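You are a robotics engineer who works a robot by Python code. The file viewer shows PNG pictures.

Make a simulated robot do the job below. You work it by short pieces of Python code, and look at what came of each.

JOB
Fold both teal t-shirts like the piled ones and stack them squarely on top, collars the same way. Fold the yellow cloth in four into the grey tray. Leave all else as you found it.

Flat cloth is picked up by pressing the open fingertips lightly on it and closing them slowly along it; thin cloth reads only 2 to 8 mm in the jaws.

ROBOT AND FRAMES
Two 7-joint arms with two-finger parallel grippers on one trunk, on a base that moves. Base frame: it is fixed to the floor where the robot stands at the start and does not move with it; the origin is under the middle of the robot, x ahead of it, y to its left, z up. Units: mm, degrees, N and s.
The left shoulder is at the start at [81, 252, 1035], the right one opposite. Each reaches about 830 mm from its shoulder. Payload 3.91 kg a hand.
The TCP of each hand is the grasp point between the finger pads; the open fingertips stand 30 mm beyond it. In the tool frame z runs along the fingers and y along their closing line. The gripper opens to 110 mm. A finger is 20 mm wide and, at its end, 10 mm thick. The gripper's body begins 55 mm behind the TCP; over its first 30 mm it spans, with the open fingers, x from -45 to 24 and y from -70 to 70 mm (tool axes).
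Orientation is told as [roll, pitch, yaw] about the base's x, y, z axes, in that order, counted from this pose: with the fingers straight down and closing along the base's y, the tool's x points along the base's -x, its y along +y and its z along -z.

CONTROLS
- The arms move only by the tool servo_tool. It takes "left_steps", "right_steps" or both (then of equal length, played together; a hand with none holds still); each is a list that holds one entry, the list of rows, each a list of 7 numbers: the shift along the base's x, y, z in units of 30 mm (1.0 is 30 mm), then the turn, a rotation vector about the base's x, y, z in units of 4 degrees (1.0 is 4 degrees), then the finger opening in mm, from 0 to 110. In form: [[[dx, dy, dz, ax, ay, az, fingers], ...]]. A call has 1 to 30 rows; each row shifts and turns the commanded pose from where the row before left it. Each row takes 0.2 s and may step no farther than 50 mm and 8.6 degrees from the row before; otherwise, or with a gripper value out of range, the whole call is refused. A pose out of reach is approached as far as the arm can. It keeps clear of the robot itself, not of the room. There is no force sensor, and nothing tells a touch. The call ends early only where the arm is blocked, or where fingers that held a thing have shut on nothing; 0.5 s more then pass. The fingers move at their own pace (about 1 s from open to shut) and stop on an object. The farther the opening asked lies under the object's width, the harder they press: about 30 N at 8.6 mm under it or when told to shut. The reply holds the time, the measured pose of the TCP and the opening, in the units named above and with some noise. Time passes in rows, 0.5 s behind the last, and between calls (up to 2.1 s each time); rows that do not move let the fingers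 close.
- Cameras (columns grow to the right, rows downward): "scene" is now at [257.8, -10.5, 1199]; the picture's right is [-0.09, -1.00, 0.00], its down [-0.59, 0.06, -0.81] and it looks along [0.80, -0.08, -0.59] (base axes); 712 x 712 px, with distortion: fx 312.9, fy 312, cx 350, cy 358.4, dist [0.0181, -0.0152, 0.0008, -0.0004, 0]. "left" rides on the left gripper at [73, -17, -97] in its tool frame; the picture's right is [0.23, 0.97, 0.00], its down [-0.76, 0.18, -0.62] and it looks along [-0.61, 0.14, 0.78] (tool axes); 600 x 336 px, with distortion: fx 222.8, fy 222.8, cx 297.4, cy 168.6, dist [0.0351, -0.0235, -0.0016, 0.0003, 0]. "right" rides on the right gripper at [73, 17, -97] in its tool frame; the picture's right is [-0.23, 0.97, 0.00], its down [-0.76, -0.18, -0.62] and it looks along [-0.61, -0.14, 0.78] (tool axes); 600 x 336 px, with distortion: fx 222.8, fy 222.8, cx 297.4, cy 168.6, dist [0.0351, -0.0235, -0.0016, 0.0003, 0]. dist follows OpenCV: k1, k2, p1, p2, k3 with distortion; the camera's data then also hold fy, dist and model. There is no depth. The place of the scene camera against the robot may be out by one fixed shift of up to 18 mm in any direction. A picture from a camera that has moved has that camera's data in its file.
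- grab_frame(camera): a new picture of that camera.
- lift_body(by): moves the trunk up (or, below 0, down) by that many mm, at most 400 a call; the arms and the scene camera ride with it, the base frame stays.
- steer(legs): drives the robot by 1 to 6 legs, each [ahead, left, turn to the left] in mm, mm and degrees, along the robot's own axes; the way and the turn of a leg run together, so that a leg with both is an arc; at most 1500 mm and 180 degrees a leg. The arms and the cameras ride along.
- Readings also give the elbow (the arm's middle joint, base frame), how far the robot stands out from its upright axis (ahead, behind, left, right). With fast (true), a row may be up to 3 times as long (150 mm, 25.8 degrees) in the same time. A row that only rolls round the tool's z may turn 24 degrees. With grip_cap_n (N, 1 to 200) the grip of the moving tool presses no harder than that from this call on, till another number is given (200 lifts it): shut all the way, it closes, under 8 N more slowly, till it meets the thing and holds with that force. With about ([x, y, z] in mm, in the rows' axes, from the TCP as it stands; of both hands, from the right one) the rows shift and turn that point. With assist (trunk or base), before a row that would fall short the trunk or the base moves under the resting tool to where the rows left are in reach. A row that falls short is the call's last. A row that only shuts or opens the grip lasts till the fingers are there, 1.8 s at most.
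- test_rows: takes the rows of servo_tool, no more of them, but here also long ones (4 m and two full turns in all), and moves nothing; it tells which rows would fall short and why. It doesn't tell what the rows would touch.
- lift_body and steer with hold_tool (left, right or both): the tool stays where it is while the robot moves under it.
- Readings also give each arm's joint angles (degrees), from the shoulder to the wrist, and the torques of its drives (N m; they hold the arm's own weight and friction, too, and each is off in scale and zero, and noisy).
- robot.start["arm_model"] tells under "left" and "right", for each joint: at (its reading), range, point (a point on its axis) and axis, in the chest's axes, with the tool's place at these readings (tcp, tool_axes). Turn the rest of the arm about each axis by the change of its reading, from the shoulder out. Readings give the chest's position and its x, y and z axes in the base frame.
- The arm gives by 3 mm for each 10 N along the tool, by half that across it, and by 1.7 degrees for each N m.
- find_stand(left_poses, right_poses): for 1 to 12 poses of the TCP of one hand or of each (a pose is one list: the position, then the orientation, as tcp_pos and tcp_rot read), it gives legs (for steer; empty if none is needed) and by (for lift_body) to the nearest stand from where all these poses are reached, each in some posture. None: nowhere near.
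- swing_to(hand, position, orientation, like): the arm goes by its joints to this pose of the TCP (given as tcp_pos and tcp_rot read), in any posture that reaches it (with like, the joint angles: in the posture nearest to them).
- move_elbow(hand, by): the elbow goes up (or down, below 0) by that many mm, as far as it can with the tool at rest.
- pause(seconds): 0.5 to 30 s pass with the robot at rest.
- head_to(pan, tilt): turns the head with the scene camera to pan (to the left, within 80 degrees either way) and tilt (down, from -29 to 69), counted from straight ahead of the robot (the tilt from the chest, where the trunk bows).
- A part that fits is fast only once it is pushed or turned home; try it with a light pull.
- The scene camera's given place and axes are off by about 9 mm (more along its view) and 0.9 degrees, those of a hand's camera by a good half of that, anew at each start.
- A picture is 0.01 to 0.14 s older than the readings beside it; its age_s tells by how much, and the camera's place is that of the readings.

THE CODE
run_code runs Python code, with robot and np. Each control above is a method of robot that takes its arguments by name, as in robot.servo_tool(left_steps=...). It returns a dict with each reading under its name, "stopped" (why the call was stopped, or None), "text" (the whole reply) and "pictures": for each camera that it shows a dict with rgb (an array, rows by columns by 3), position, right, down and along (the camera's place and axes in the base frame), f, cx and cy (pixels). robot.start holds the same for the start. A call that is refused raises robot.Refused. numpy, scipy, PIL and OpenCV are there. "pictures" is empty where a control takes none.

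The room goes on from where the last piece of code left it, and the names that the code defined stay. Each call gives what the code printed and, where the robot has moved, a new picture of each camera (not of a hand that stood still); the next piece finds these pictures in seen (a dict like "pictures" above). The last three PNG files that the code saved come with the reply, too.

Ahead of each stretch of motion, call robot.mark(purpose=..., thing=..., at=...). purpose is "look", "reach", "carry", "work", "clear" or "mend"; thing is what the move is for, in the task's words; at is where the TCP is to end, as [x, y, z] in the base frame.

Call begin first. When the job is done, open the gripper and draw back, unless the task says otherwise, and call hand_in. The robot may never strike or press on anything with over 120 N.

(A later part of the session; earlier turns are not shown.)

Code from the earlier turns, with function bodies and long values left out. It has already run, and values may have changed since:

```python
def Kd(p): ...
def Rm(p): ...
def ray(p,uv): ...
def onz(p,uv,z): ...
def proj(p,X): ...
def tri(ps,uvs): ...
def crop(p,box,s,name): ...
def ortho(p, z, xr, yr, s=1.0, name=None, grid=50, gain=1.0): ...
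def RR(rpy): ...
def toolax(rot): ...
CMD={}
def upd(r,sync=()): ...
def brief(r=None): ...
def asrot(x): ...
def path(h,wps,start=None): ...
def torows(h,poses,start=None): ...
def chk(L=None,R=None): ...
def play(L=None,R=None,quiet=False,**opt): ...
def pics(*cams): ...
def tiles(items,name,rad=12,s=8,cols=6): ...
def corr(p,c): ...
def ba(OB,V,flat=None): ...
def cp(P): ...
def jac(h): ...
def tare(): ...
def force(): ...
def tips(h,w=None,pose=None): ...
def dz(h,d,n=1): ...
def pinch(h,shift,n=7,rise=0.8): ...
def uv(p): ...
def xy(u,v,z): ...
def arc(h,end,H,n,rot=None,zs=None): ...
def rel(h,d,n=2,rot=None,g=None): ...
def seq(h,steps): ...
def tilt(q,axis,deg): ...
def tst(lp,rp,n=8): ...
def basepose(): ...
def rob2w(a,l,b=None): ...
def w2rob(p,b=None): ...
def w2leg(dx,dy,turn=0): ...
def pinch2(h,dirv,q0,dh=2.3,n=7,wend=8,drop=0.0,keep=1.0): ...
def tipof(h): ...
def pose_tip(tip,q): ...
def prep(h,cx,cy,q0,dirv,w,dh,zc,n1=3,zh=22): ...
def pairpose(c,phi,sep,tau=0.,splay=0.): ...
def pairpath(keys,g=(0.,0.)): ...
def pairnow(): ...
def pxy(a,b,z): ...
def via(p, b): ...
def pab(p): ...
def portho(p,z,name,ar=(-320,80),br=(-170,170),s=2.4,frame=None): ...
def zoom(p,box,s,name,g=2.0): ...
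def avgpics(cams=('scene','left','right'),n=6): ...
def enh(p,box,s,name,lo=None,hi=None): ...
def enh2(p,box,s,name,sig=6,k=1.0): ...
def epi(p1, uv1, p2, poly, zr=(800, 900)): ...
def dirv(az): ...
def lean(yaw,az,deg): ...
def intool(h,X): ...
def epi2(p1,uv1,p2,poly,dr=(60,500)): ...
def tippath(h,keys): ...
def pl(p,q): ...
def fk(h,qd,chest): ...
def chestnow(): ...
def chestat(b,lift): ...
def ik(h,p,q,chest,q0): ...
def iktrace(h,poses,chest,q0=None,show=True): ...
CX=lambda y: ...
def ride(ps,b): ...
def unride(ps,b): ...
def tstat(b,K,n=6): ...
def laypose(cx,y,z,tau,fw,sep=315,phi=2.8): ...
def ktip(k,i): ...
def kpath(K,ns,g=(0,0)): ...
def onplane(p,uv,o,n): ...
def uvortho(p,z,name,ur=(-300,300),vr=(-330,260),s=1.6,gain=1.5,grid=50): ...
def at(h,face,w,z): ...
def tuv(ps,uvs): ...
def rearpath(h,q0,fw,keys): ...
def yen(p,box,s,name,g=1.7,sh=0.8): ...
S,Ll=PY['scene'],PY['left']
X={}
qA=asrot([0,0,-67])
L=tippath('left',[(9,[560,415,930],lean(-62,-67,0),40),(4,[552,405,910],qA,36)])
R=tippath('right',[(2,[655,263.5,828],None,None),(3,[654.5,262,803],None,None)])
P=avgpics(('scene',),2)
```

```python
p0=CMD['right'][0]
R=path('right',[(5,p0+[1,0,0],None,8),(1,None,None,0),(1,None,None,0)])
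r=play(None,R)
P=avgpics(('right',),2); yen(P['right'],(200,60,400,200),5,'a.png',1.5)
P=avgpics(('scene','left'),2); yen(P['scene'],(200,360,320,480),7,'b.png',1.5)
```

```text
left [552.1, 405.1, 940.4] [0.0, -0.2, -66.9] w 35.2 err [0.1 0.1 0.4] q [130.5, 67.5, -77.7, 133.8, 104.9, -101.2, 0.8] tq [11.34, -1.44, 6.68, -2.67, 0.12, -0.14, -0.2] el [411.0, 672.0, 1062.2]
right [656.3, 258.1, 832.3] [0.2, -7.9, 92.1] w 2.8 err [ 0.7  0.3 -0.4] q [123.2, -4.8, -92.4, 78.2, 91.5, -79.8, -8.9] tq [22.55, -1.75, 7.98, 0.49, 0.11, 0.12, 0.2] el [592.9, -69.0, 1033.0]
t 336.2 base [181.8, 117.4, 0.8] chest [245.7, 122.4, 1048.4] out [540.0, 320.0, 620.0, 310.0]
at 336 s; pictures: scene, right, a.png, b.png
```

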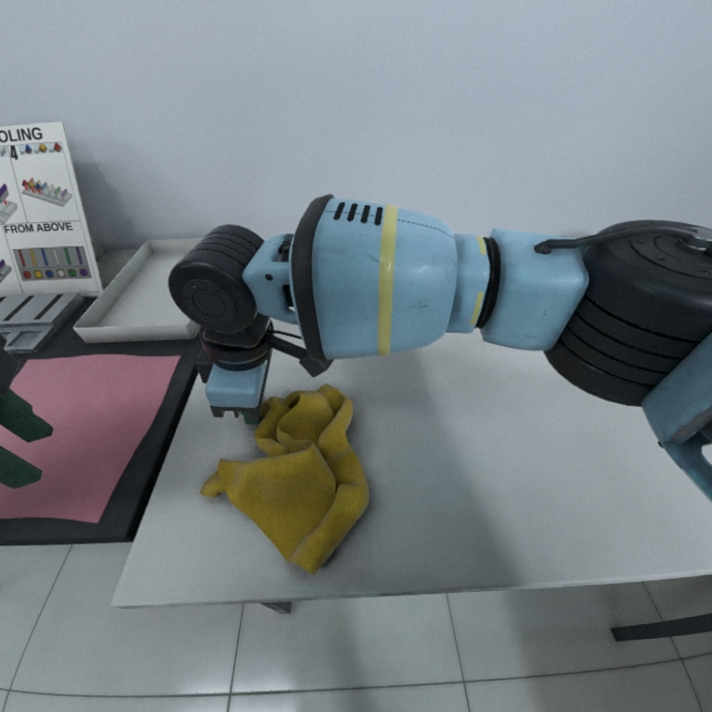

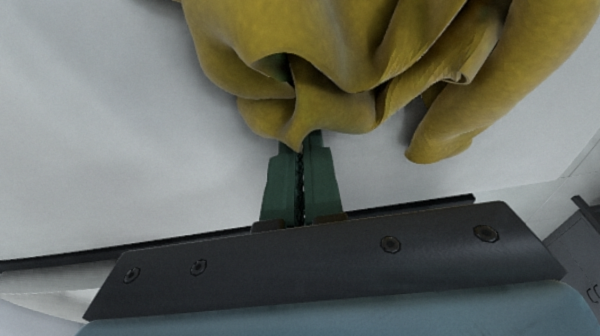

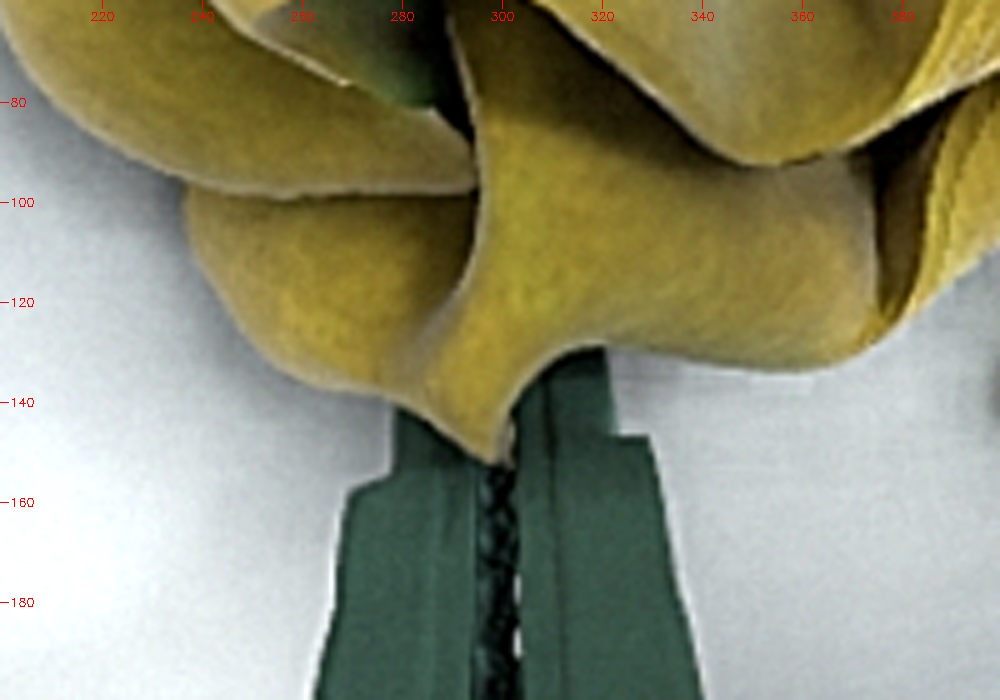

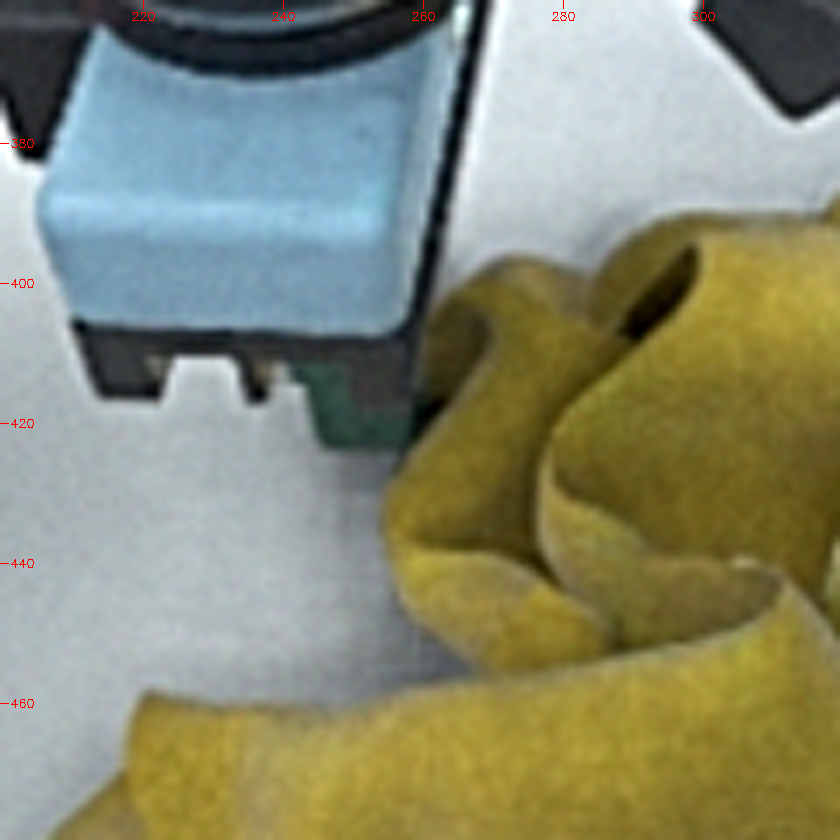

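```python
R=tippath('right',[(3,[662,260,845],None,0),(5,[712,222,880],lean(115,60,8),0)])
L=tippath('left',[(3,[552,385,895],None,34),(5,[562,297,842],qA,34)])
chk(L,R)
robot.mark(purpose='reach',thing='yellow cloth, near corner',at=[563,290,830])
r=play(L,R)
P=avgpics(('scene','left','right'),3); PY3=P
yen(P['left'],(180,40,420,220),4,'a.png',1.5)
ortho(P['left'],805,(520,620),(240,340),8,'b.png',gain=1.5,grid=10)
```

```text
left 8 max step 27.0 max turn 0.0
right 8 max step 18.3 max turn 4.76
every row is in reach
left [561.5, 297.1, 871.8] [-0.1, 0.0, -66.9] w 35.2 err [-0.5  0.1 -0.2] q [125.4, 47.2, -86.1, 132.8, 94.3, -93.0, 18.5] tq [13.26, -0.59, 7.16, -1.36, -0.09, -0.03, -0.29] el [507.0, 600.1, 1043.9]
right [710.4, 218.3, 909.6] [-6.4, -4.4, 115.2] w 2.8 err [ 0.5 -0.1 -0.1] q [130.8, -0.5, -88.3, 74.7, 94.1, -86.0, -39.0] tq [24.44, -0.84, 7.49, 0.04, -0.06, 0.11, 0.2] el [594.1, -94.2, 1075.9]
t 338.3 base [181.8, 117.4, 0.8] chest [246.0, 122.6, 1045.9] out [590.0, 320.0, 540.0, 310.0]
at 339 s; pictures: scene, right, left, a.png, b.png
```

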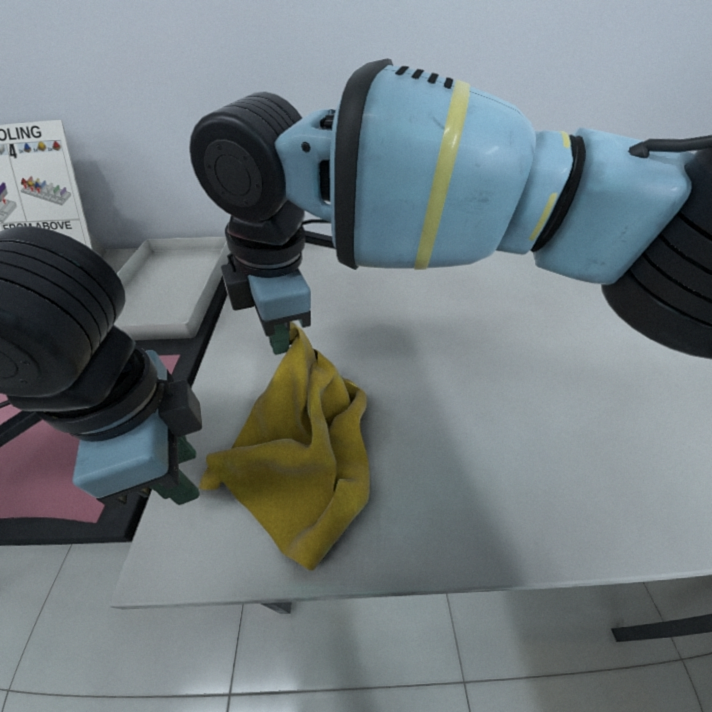

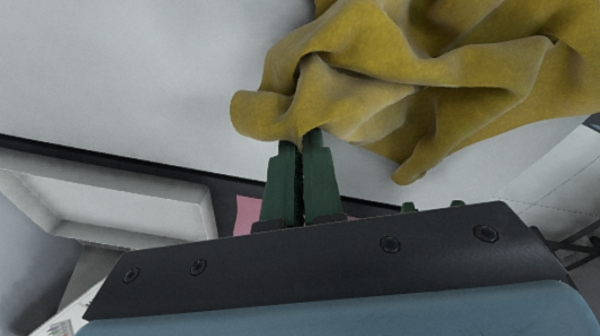

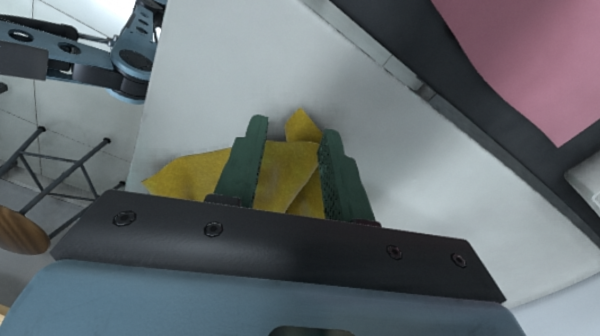

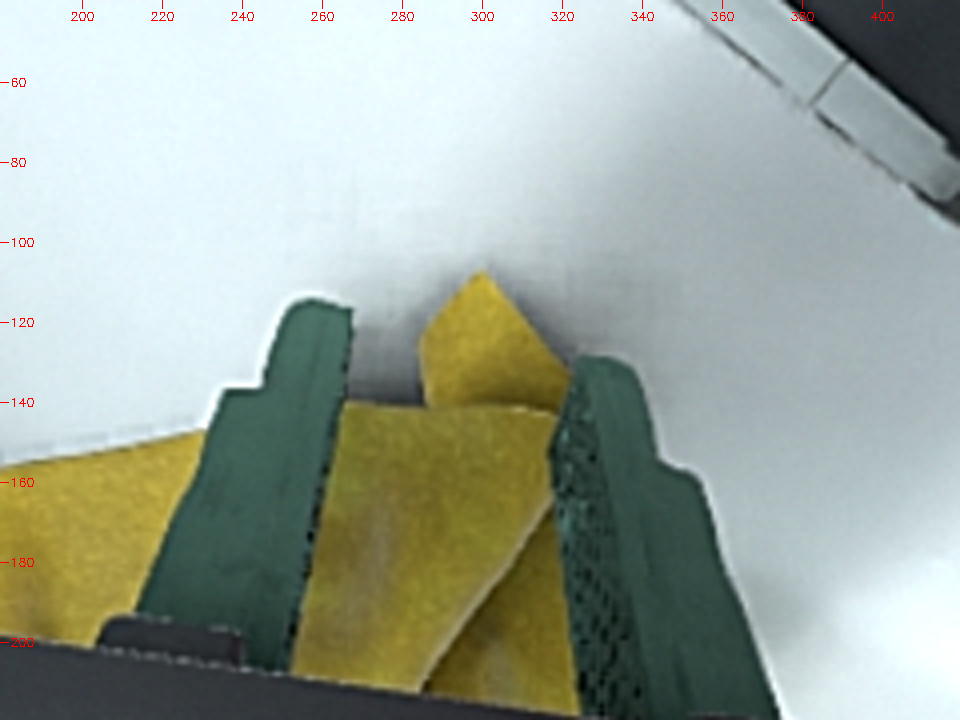

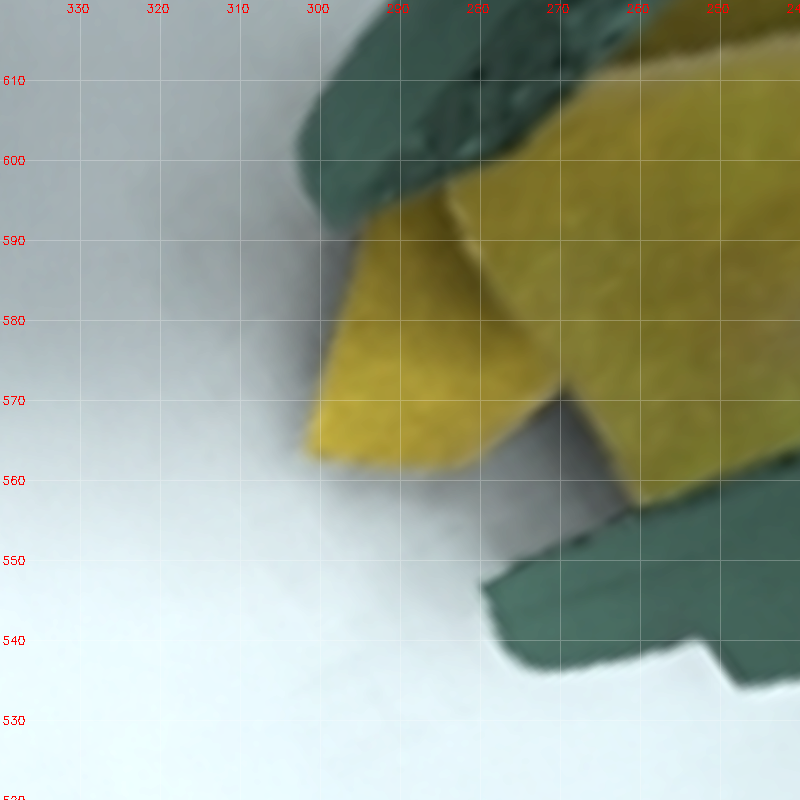

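```python
qA=asrot([0,0,-60]); CMD['left']=CMD['left'][:2]+(35.,)
L=path('left',[(2,[569,294,845],qA,None),(3,[569.5,293,829],None,None)])
r=play(L)
P=avgpics(('left',),2); yen(P['left'],(200,60,400,200),5,'a.png',1.5)
```

```text
left [569.5, 293.5, 829.2] [-0.1, 0.0, -59.9] w 35.2 err [0.  0.5 0.2] q [120.4, 46.3, -89.4, 131.2, 87.0, -90.1, 24.6] tq [13.99, 0.59, 6.89, -0.38, -0.01, 0.03, -0.2] el [510.1, 596.1, 1020.0]
right [710.0, 218.7, 909.5] [-6.4, -4.4, 115.2] w 2.8 err [ 0.1  0.3 -0.2] q [130.8, -0.6, -88.3, 74.7, 94.1, -86.0, -38.9] tq [23.66, -0.13, 7.78, -0.37, 0.04, 0.12, 0.18] el [593.9, -93.0, 1076.0]
t 339.9 base [181.8, 117.4, 0.8] chest [246.0, 122.6, 1045.9] out [590.0, 320.0, 540.0, 310.0]
at 340 s; pictures: scene, left, a.png
```

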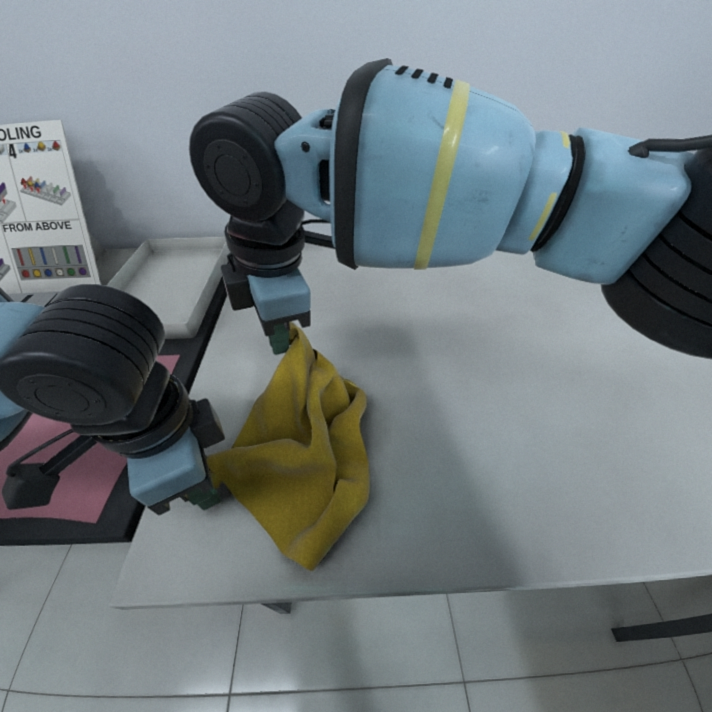

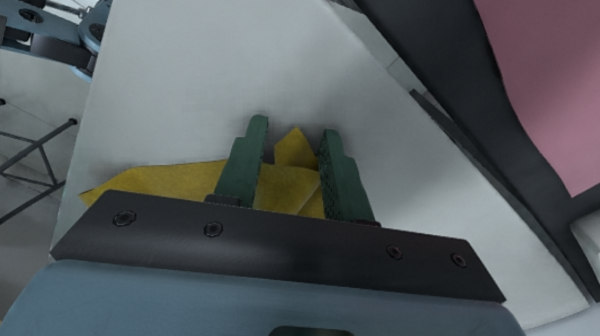

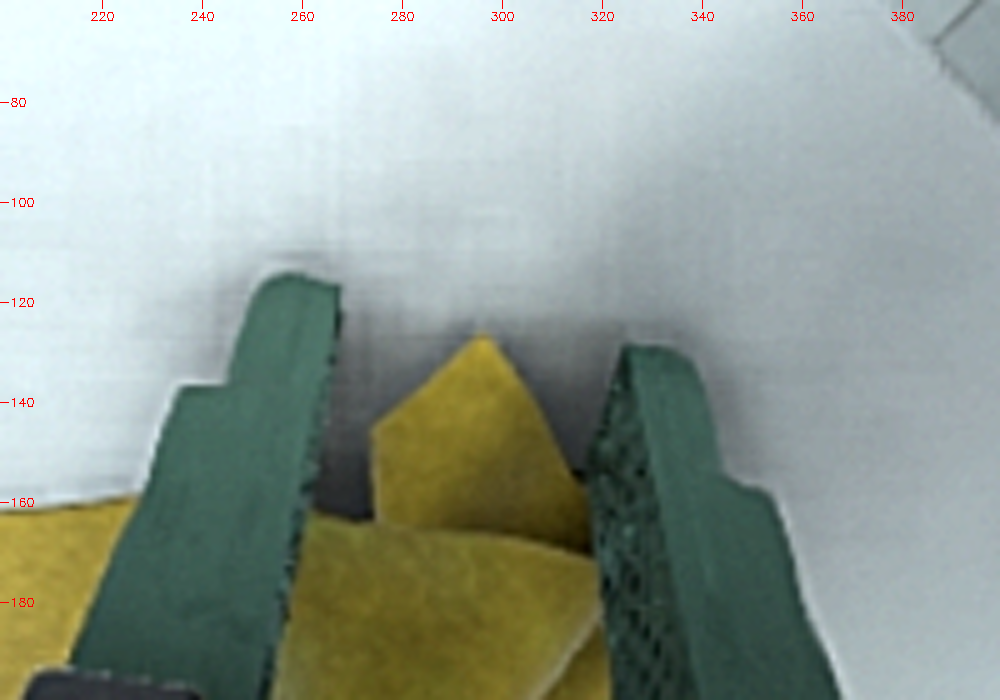

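```python
p0=CMD['left'][0]
L=path('left',[(1,p0+[0,0,-1],None,30),(4,None,None,8),(1,None,None,0),(1,None,None,0)])
r=play(L)
P=avgpics(('left',),2); yen(P['left'],(200,60,400,200),5,'a.png',1.5)
```

```text
left [569.5, 293.7, 828.9] [0.0, -0.1, -59.9] w 2.1 err [0.  0.7 0.9] q [120.3, 46.4, -89.4, 131.3, 86.8, -90.0, 24.6] tq [12.84, -0.19, 6.5, -0.82, -0.06, -0.03, -0.22] el [510.1, 596.9, 1020.1]
right [709.9, 218.7, 909.6] [-6.4, -4.4, 115.2] w 2.8 err [-0.   0.3 -0.1] q [130.8, -0.6, -88.3, 74.7, 94.1, -86.0, -38.9] tq [23.78, -0.3, 7.76, -0.29, 0.03, 0.12, 0.18] el [593.9, -93.0, 1076.0]
t 351.5 base [181.8, 117.4, 0.8] chest [245.9, 122.6, 1046.0] out [590.0, 320.0, 540.0, 310.0]
at 352 s; pictures: scene, left, a.png
```

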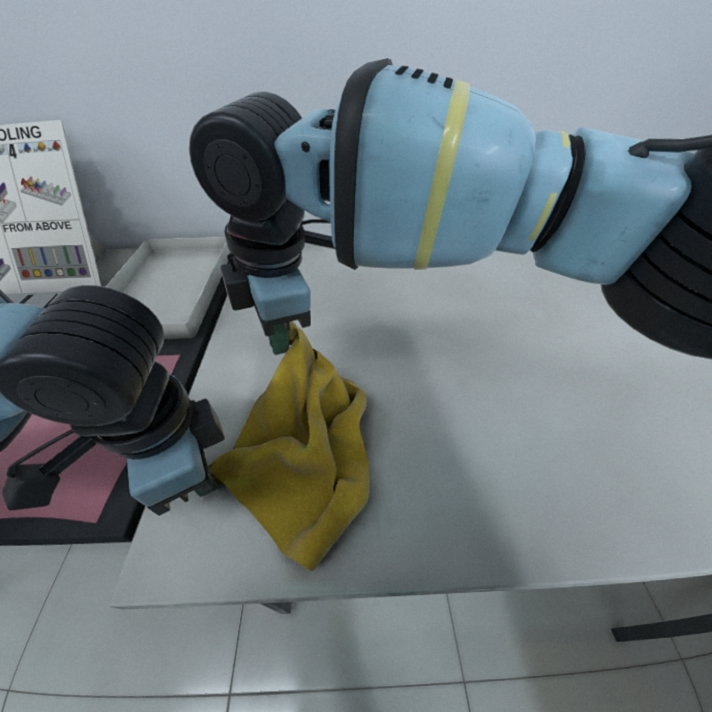

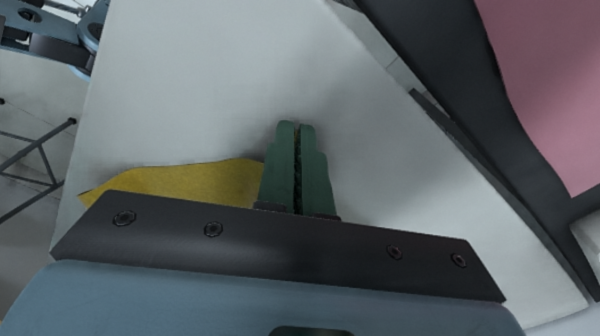

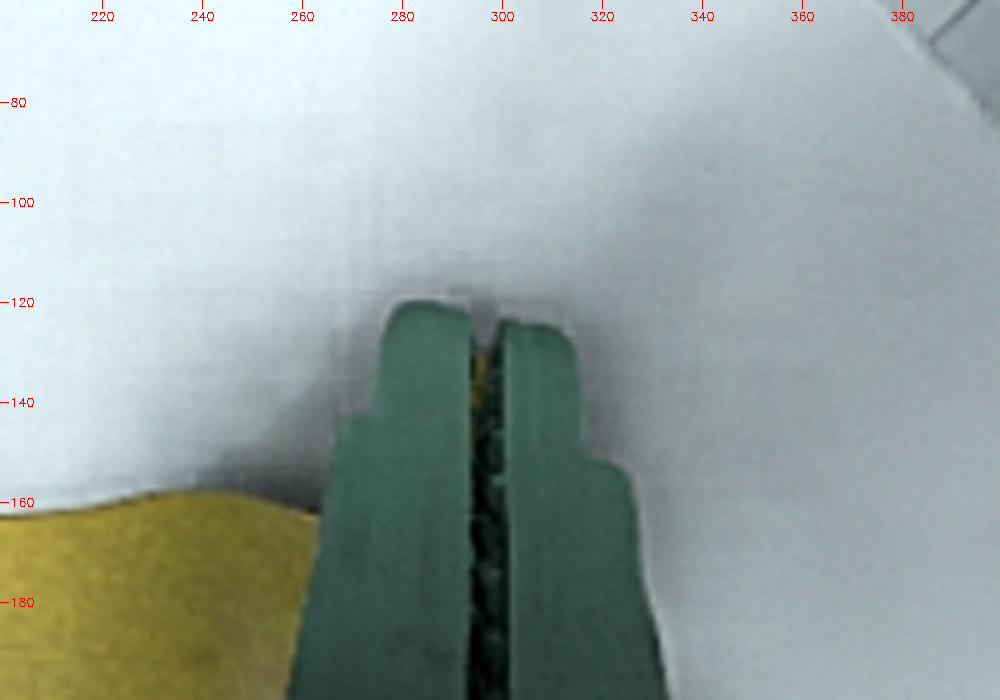

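```python
L=tippath('left',[(3,[580,292,850],None,0),(6,[630,280,1020],lean(-95,0,10),0),(7,[690,245,1200],lean(-120,0,26),0)])
R=tippath('right',[(3,[712,205,905],None,0),(6,[705,90,1030],lean(105,10,12),0),(7,[690,-15,1200],lean(92,0,26),0)])
chk(L,R)
robot.mark(purpose='work',thing='yellow cloth (lift and spread it)',at=[float(v) for v in L[-1][0]])
```

```text
left 16 max step 31.8 max turn 6.04
right 16 max step 32.400000000000006 max turn 2.72
every row is in reach
at 352 s; pictures: scene
```

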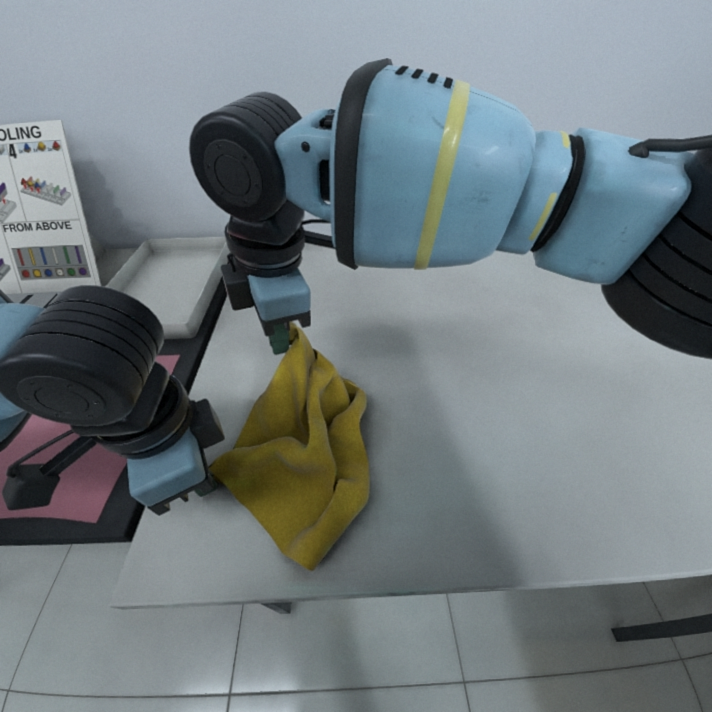

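```python
r=play(L,R)
P=avgpics(('scene','left','right'),2)
yen(P['scene'],(130,0,600,470),2.2,'a.png',1.4)
yen(P['right'],(170,0,430,200),4,'b.png',1.4)
yen(P['left'],(170,0,430,200),4,'c.png',1.4)
```

```text
left [675.0, 238.8, 1227.8] [23.1, 12.1, -118.2] w 1.6 err [-1.8 -6.2  0.8] q [158.8, 23.7, -71.1, 85.9, 97.8, -112.0, -55.6] tq [14.47, 6.61, 4.33, -5.59, -1.79, -3.29, -0.42] el [513.0, 484.1, 1224.1]
right [675.8, -9.1, 1227.8] [-26.3, 0.0, 92.4] w 2.8 err [-1.   5.9  0.8] q [161.8, 27.7, -75.5, 87.9, 100.7, -109.3, -28.2] tq [18.66, 5.33, 3.85, -4.74, -1.9, -3.38, -0.01] el [504.0, -256.0, 1230.9]
t 355.2 base [181.8, 117.4, 0.8] chest [245.8, 122.5, 1046.1] out [520.0, 320.0, 440.0, 460.0]
at 358 s; pictures: scene, right, left, a.png, b.png, c.png
```

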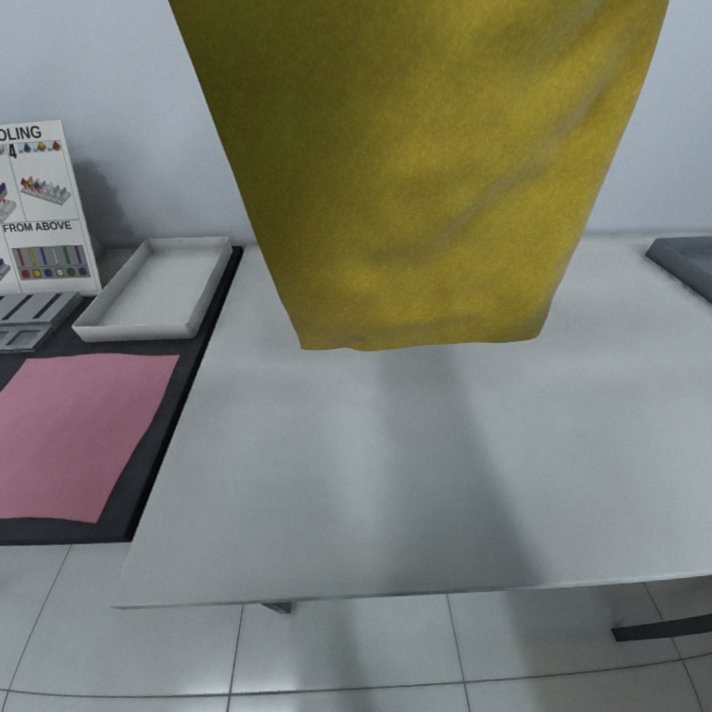

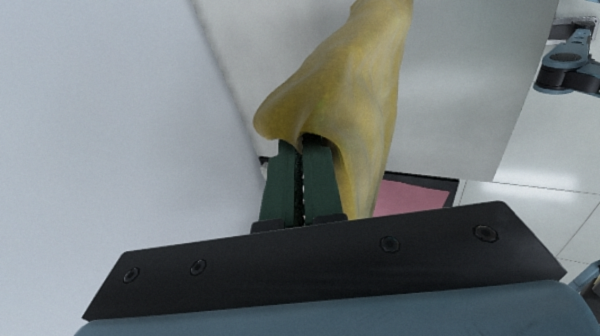

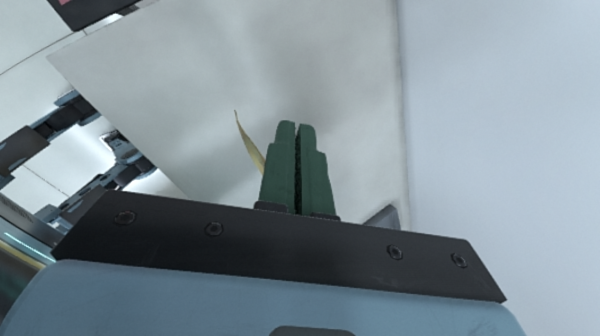

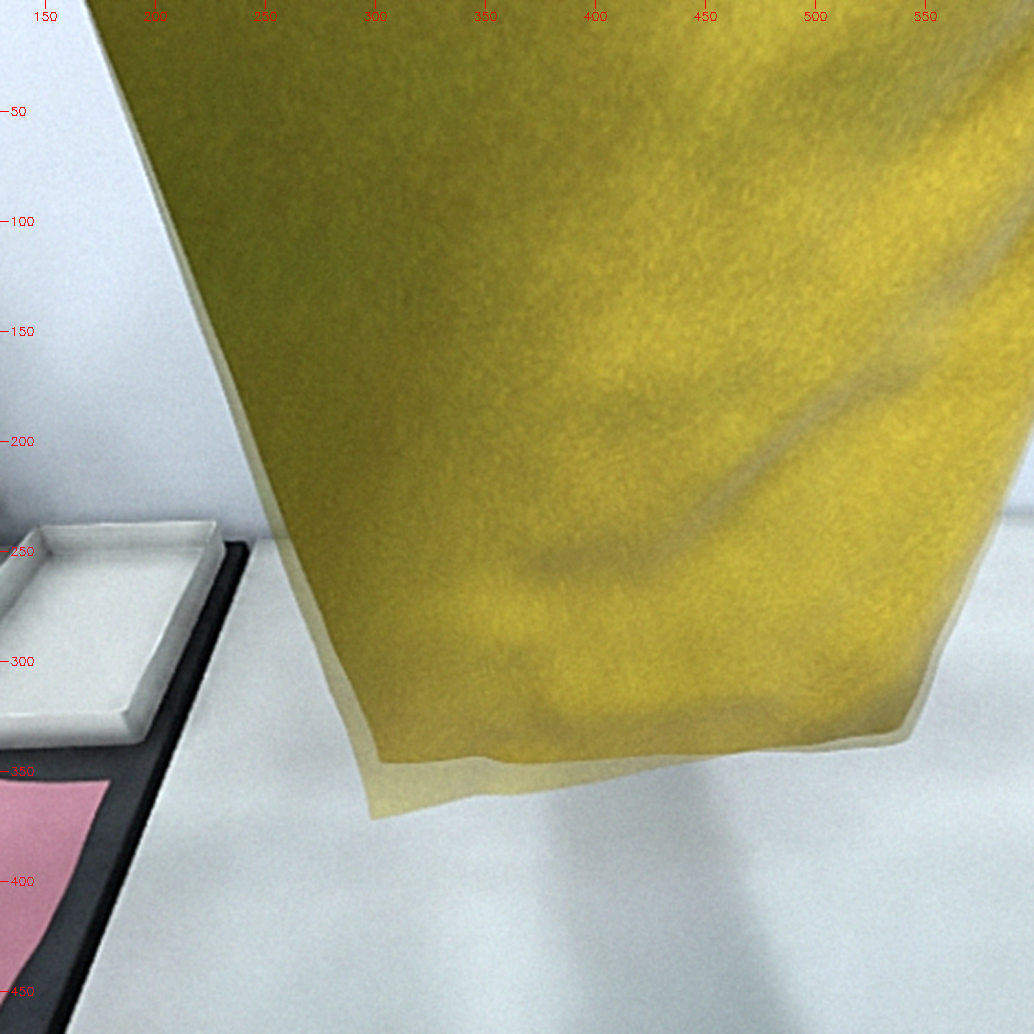

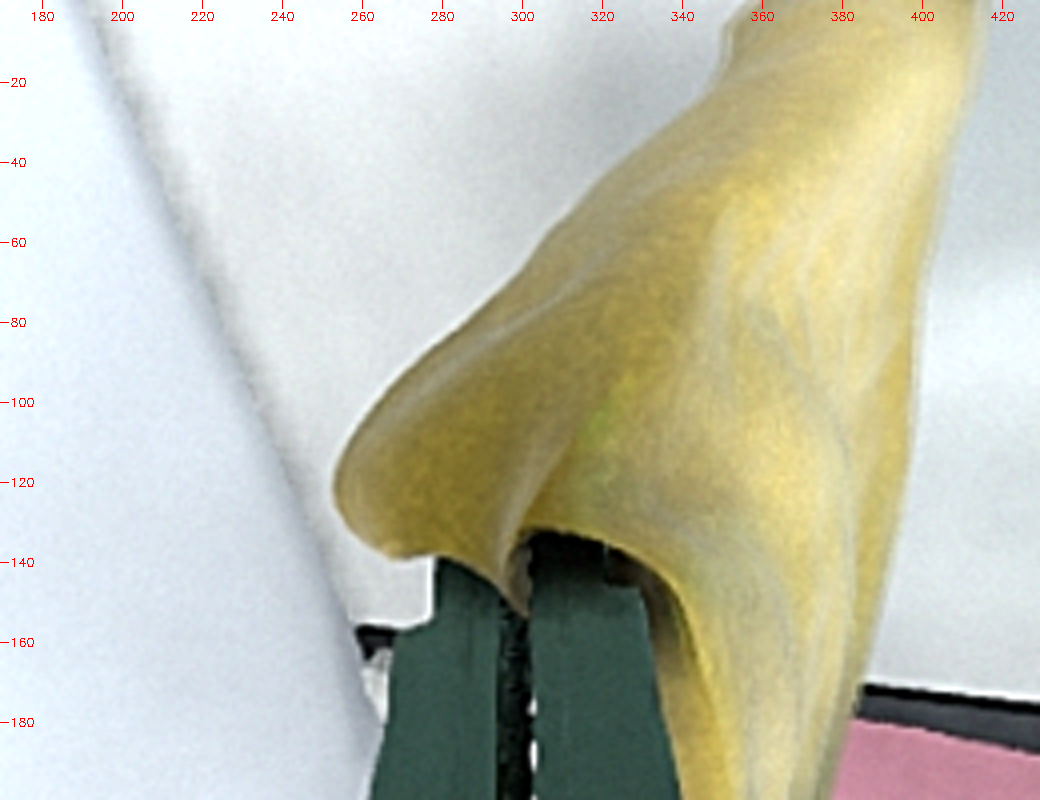

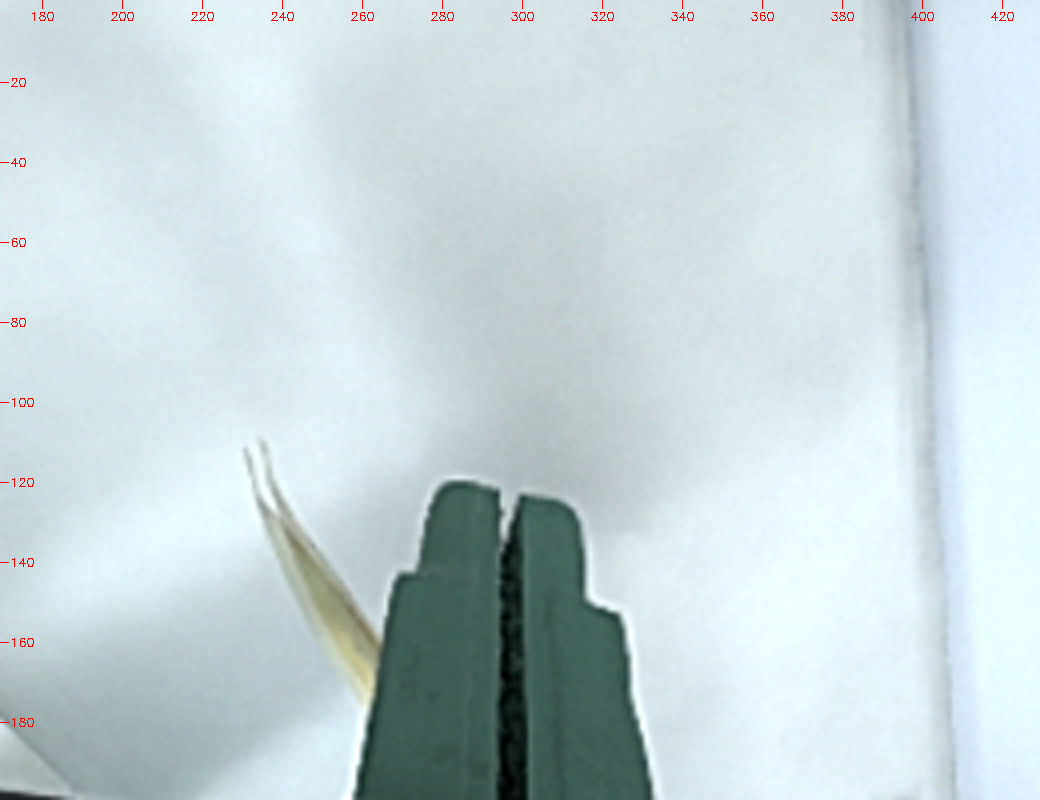

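```python
Pc=seen
L=tippath('left',[(2,[690,236,1200],None,0),(10,[690,238,1185],lean(-130,0,24),0)])
R=tippath('right',[(2,[690,-5,1200],lean(85,0,26),0),(10,[690,-8,1185],lean(5,0,22),0)])
chk(L,R)
for uv_ in [(301,349),(538,337),(168,0),(668,0)]: print(onplane(P['scene'],uv_,[688,0,0],np.array([1.,0,0])).round())
```

```text
left 12 max step 5.7 max turn 1.0
right 12 max step 6.6 max turn 8.0
every row is in reach
[688. 187. 904.]
[688. -84. 922.]
[ 688.  226. 1180.]
[ 688.  -54. 1183.]
at 358 s; pictures: scene
```

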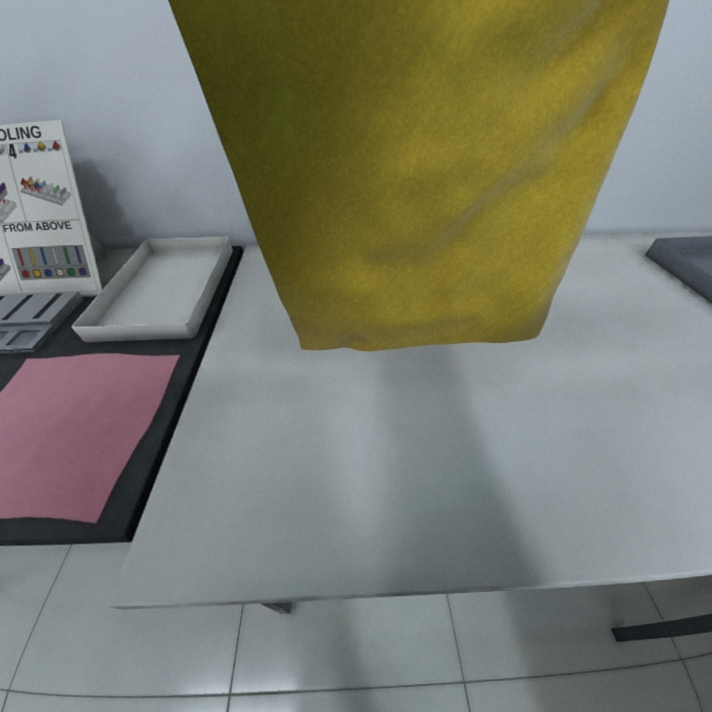

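```python
r=play(L,R)
r=robot.head_to(pan=0,tilt=30); upd(r)
P=avgpics(('scene','left','right'),2)
yen(P['right'],(170,0,430,200),4,'b.png',1.4)
yen(P['scene'],(60,0,712,560),1.6,'a.png',1.4)
```

```text
left [677.0, 237.6, 1212.2] [19.1, 15.3, -127.3] w 1.4 err [-0.8 -0.4 -0.2] q [156.8, 23.5, -70.9, 87.0, 97.5, -112.6, -63.8] tq [15.73, -0.52, 5.93, -3.7, -0.31, -0.03, -0.2] el [520.0, 483.1, 1216.3]
right [679.5, -7.5, 1212.6] [-2.2, -21.7, 5.3] w 2.6 err [ 0.7  0.5 -0.2] q [164.5, 27.3, -82.7, 86.3, 106.2, -106.8, 57.9] tq [17.84, -2.27, 5.7, -3.7, -0.13, 0.07, 0.27] el [497.0, -253.9, 1240.0]
t 361.2 base [181.8, 117.4, 0.8] chest [246.0, 122.5, 1047.0] out [530.0, 320.0, 440.0, 450.0]
at 363 s; pictures: scene, right, left, b.png, a.png
```

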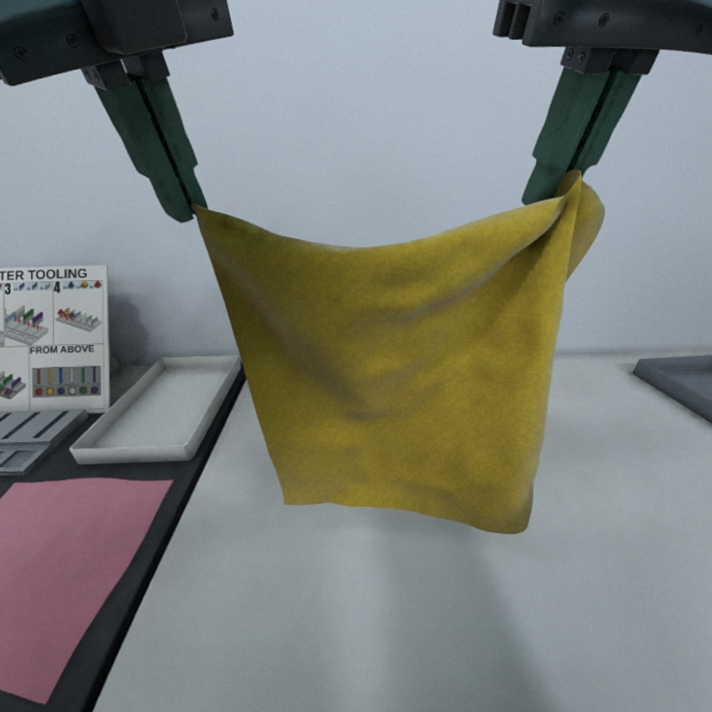

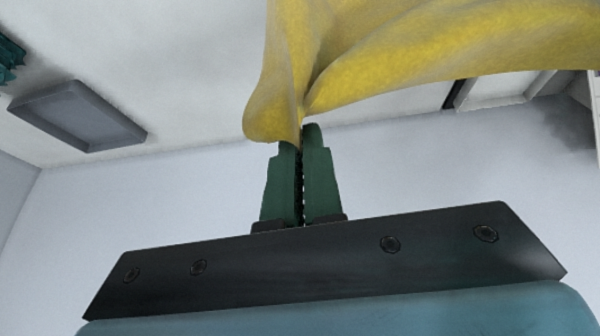

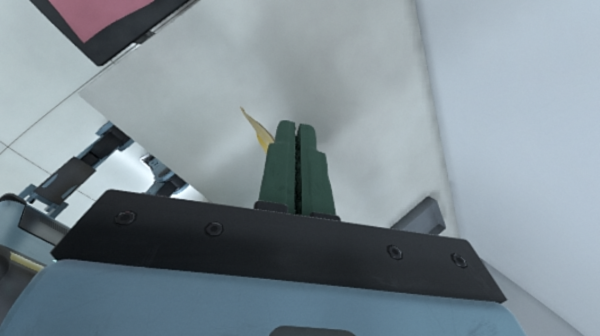

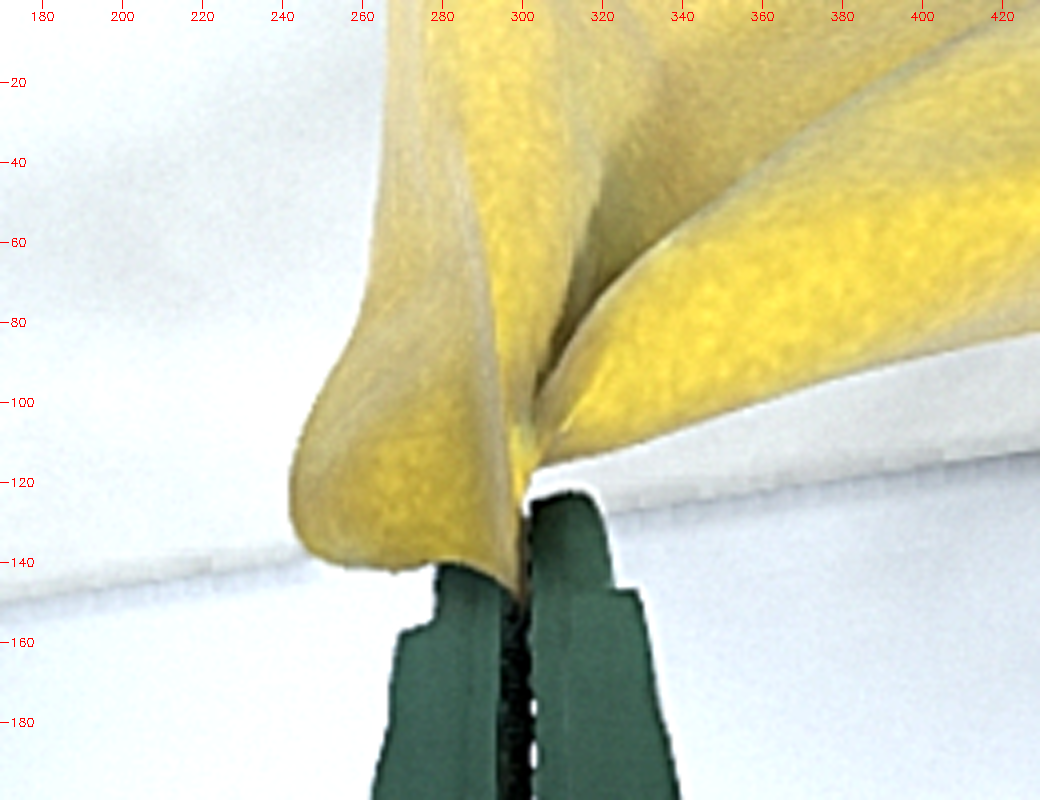

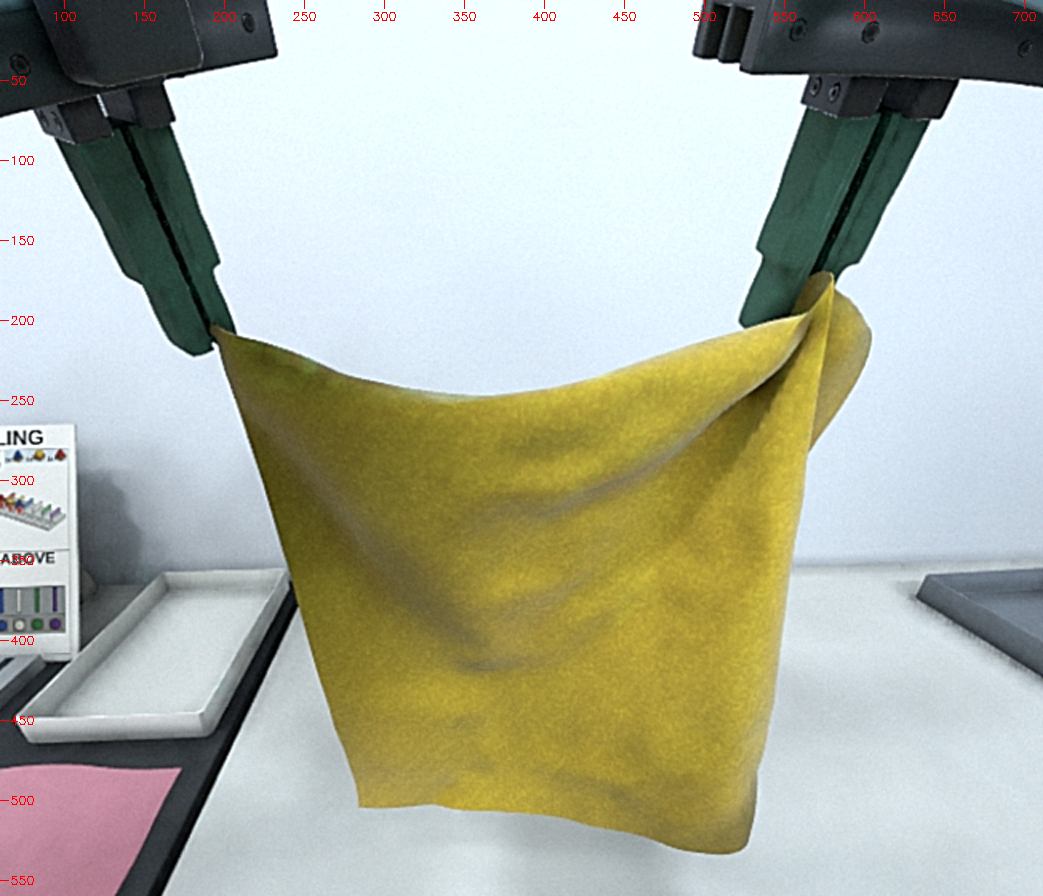

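```python
for yy in (-105,-95):
    R=tippath('right',[(7,[690,-12,1185],lean((5+yy)/2,0,22),0),(7,[690,-22,1185],lean(yy,0,22),0)])
    chk(None,R)
x=iktrace('right',R[3::5],chestnow())
```

```text
right 14 max step 1.7999999999999998 max turn 7.84
every row is in reach
right 14 max step 1.7999999999999998 max turn 7.16
every row is in reach
right [ 679.  -10. 1213.] e 0.0 [ 166.   28.  -85.   87.  108. -105.   86.] [ 491. -257. 1246.]
right [ 679.  -14. 1213.] e 0.0 [ 167.   29.  -86.   87.  108. -105.  121.] [ 488. -261. 1247.]
right [ 679.  -22. 1213.] e 0.0 [ 167.   30.  -86.   88.  108. -105.  156.] [ 486. -267. 1245.]
at 363 s; pictures: scene
```

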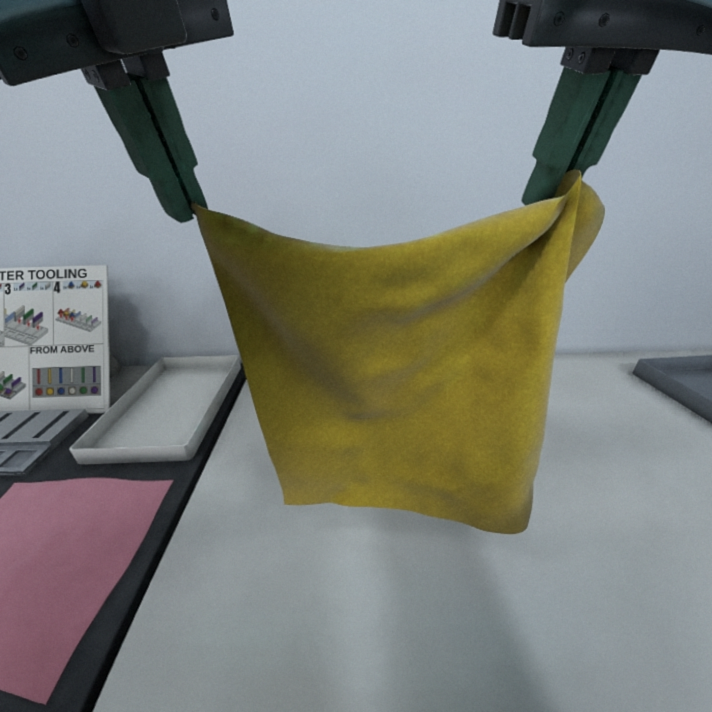

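```python
R=tippath('right',[(7,[690,-12,1185],lean(-48,0,22),0),(7,[690,-22,1185],lean(-102,0,22),0)])
r=play(None,R)
P=avgpics(('scene','right'),2)
yen(P['right'],(170,0,430,200),4,'b.png',1.4)
yen(P['scene'],(60,0,712,560),1.6,'a.png',1.4)
```

```text
left [677.2, 237.3, 1212.1] [19.1, 15.3, -127.3] w 1.4 err [-0.6 -0.7 -0.3] q [156.9, 23.4, -70.9, 86.9, 97.5, -112.7, -63.9] tq [15.07, -0.28, 6.37, -4.16, -0.33, 0.01, -0.23] el [520.0, 483.1, 1216.3]
right [679.2, -22.3, 1212.6] [21.7, 4.6, -100.9] w 2.6 err [ 0.4 -0.3 -0.2] q [168.9, 29.8, -89.0, 87.5, 109.8, -103.0, 162.3] tq [18.1, -2.32, 6.09, -3.85, -0.26, 0.15, 0.21] el [480.0, -267.1, 1250.0]
t 366.0 base [181.8, 117.4, 0.8] chest [246.0, 122.1, 1046.4] out [530.0, 320.0, 440.0, 460.0]
at 368 s; pictures: scene, right, b.png, a.png
```

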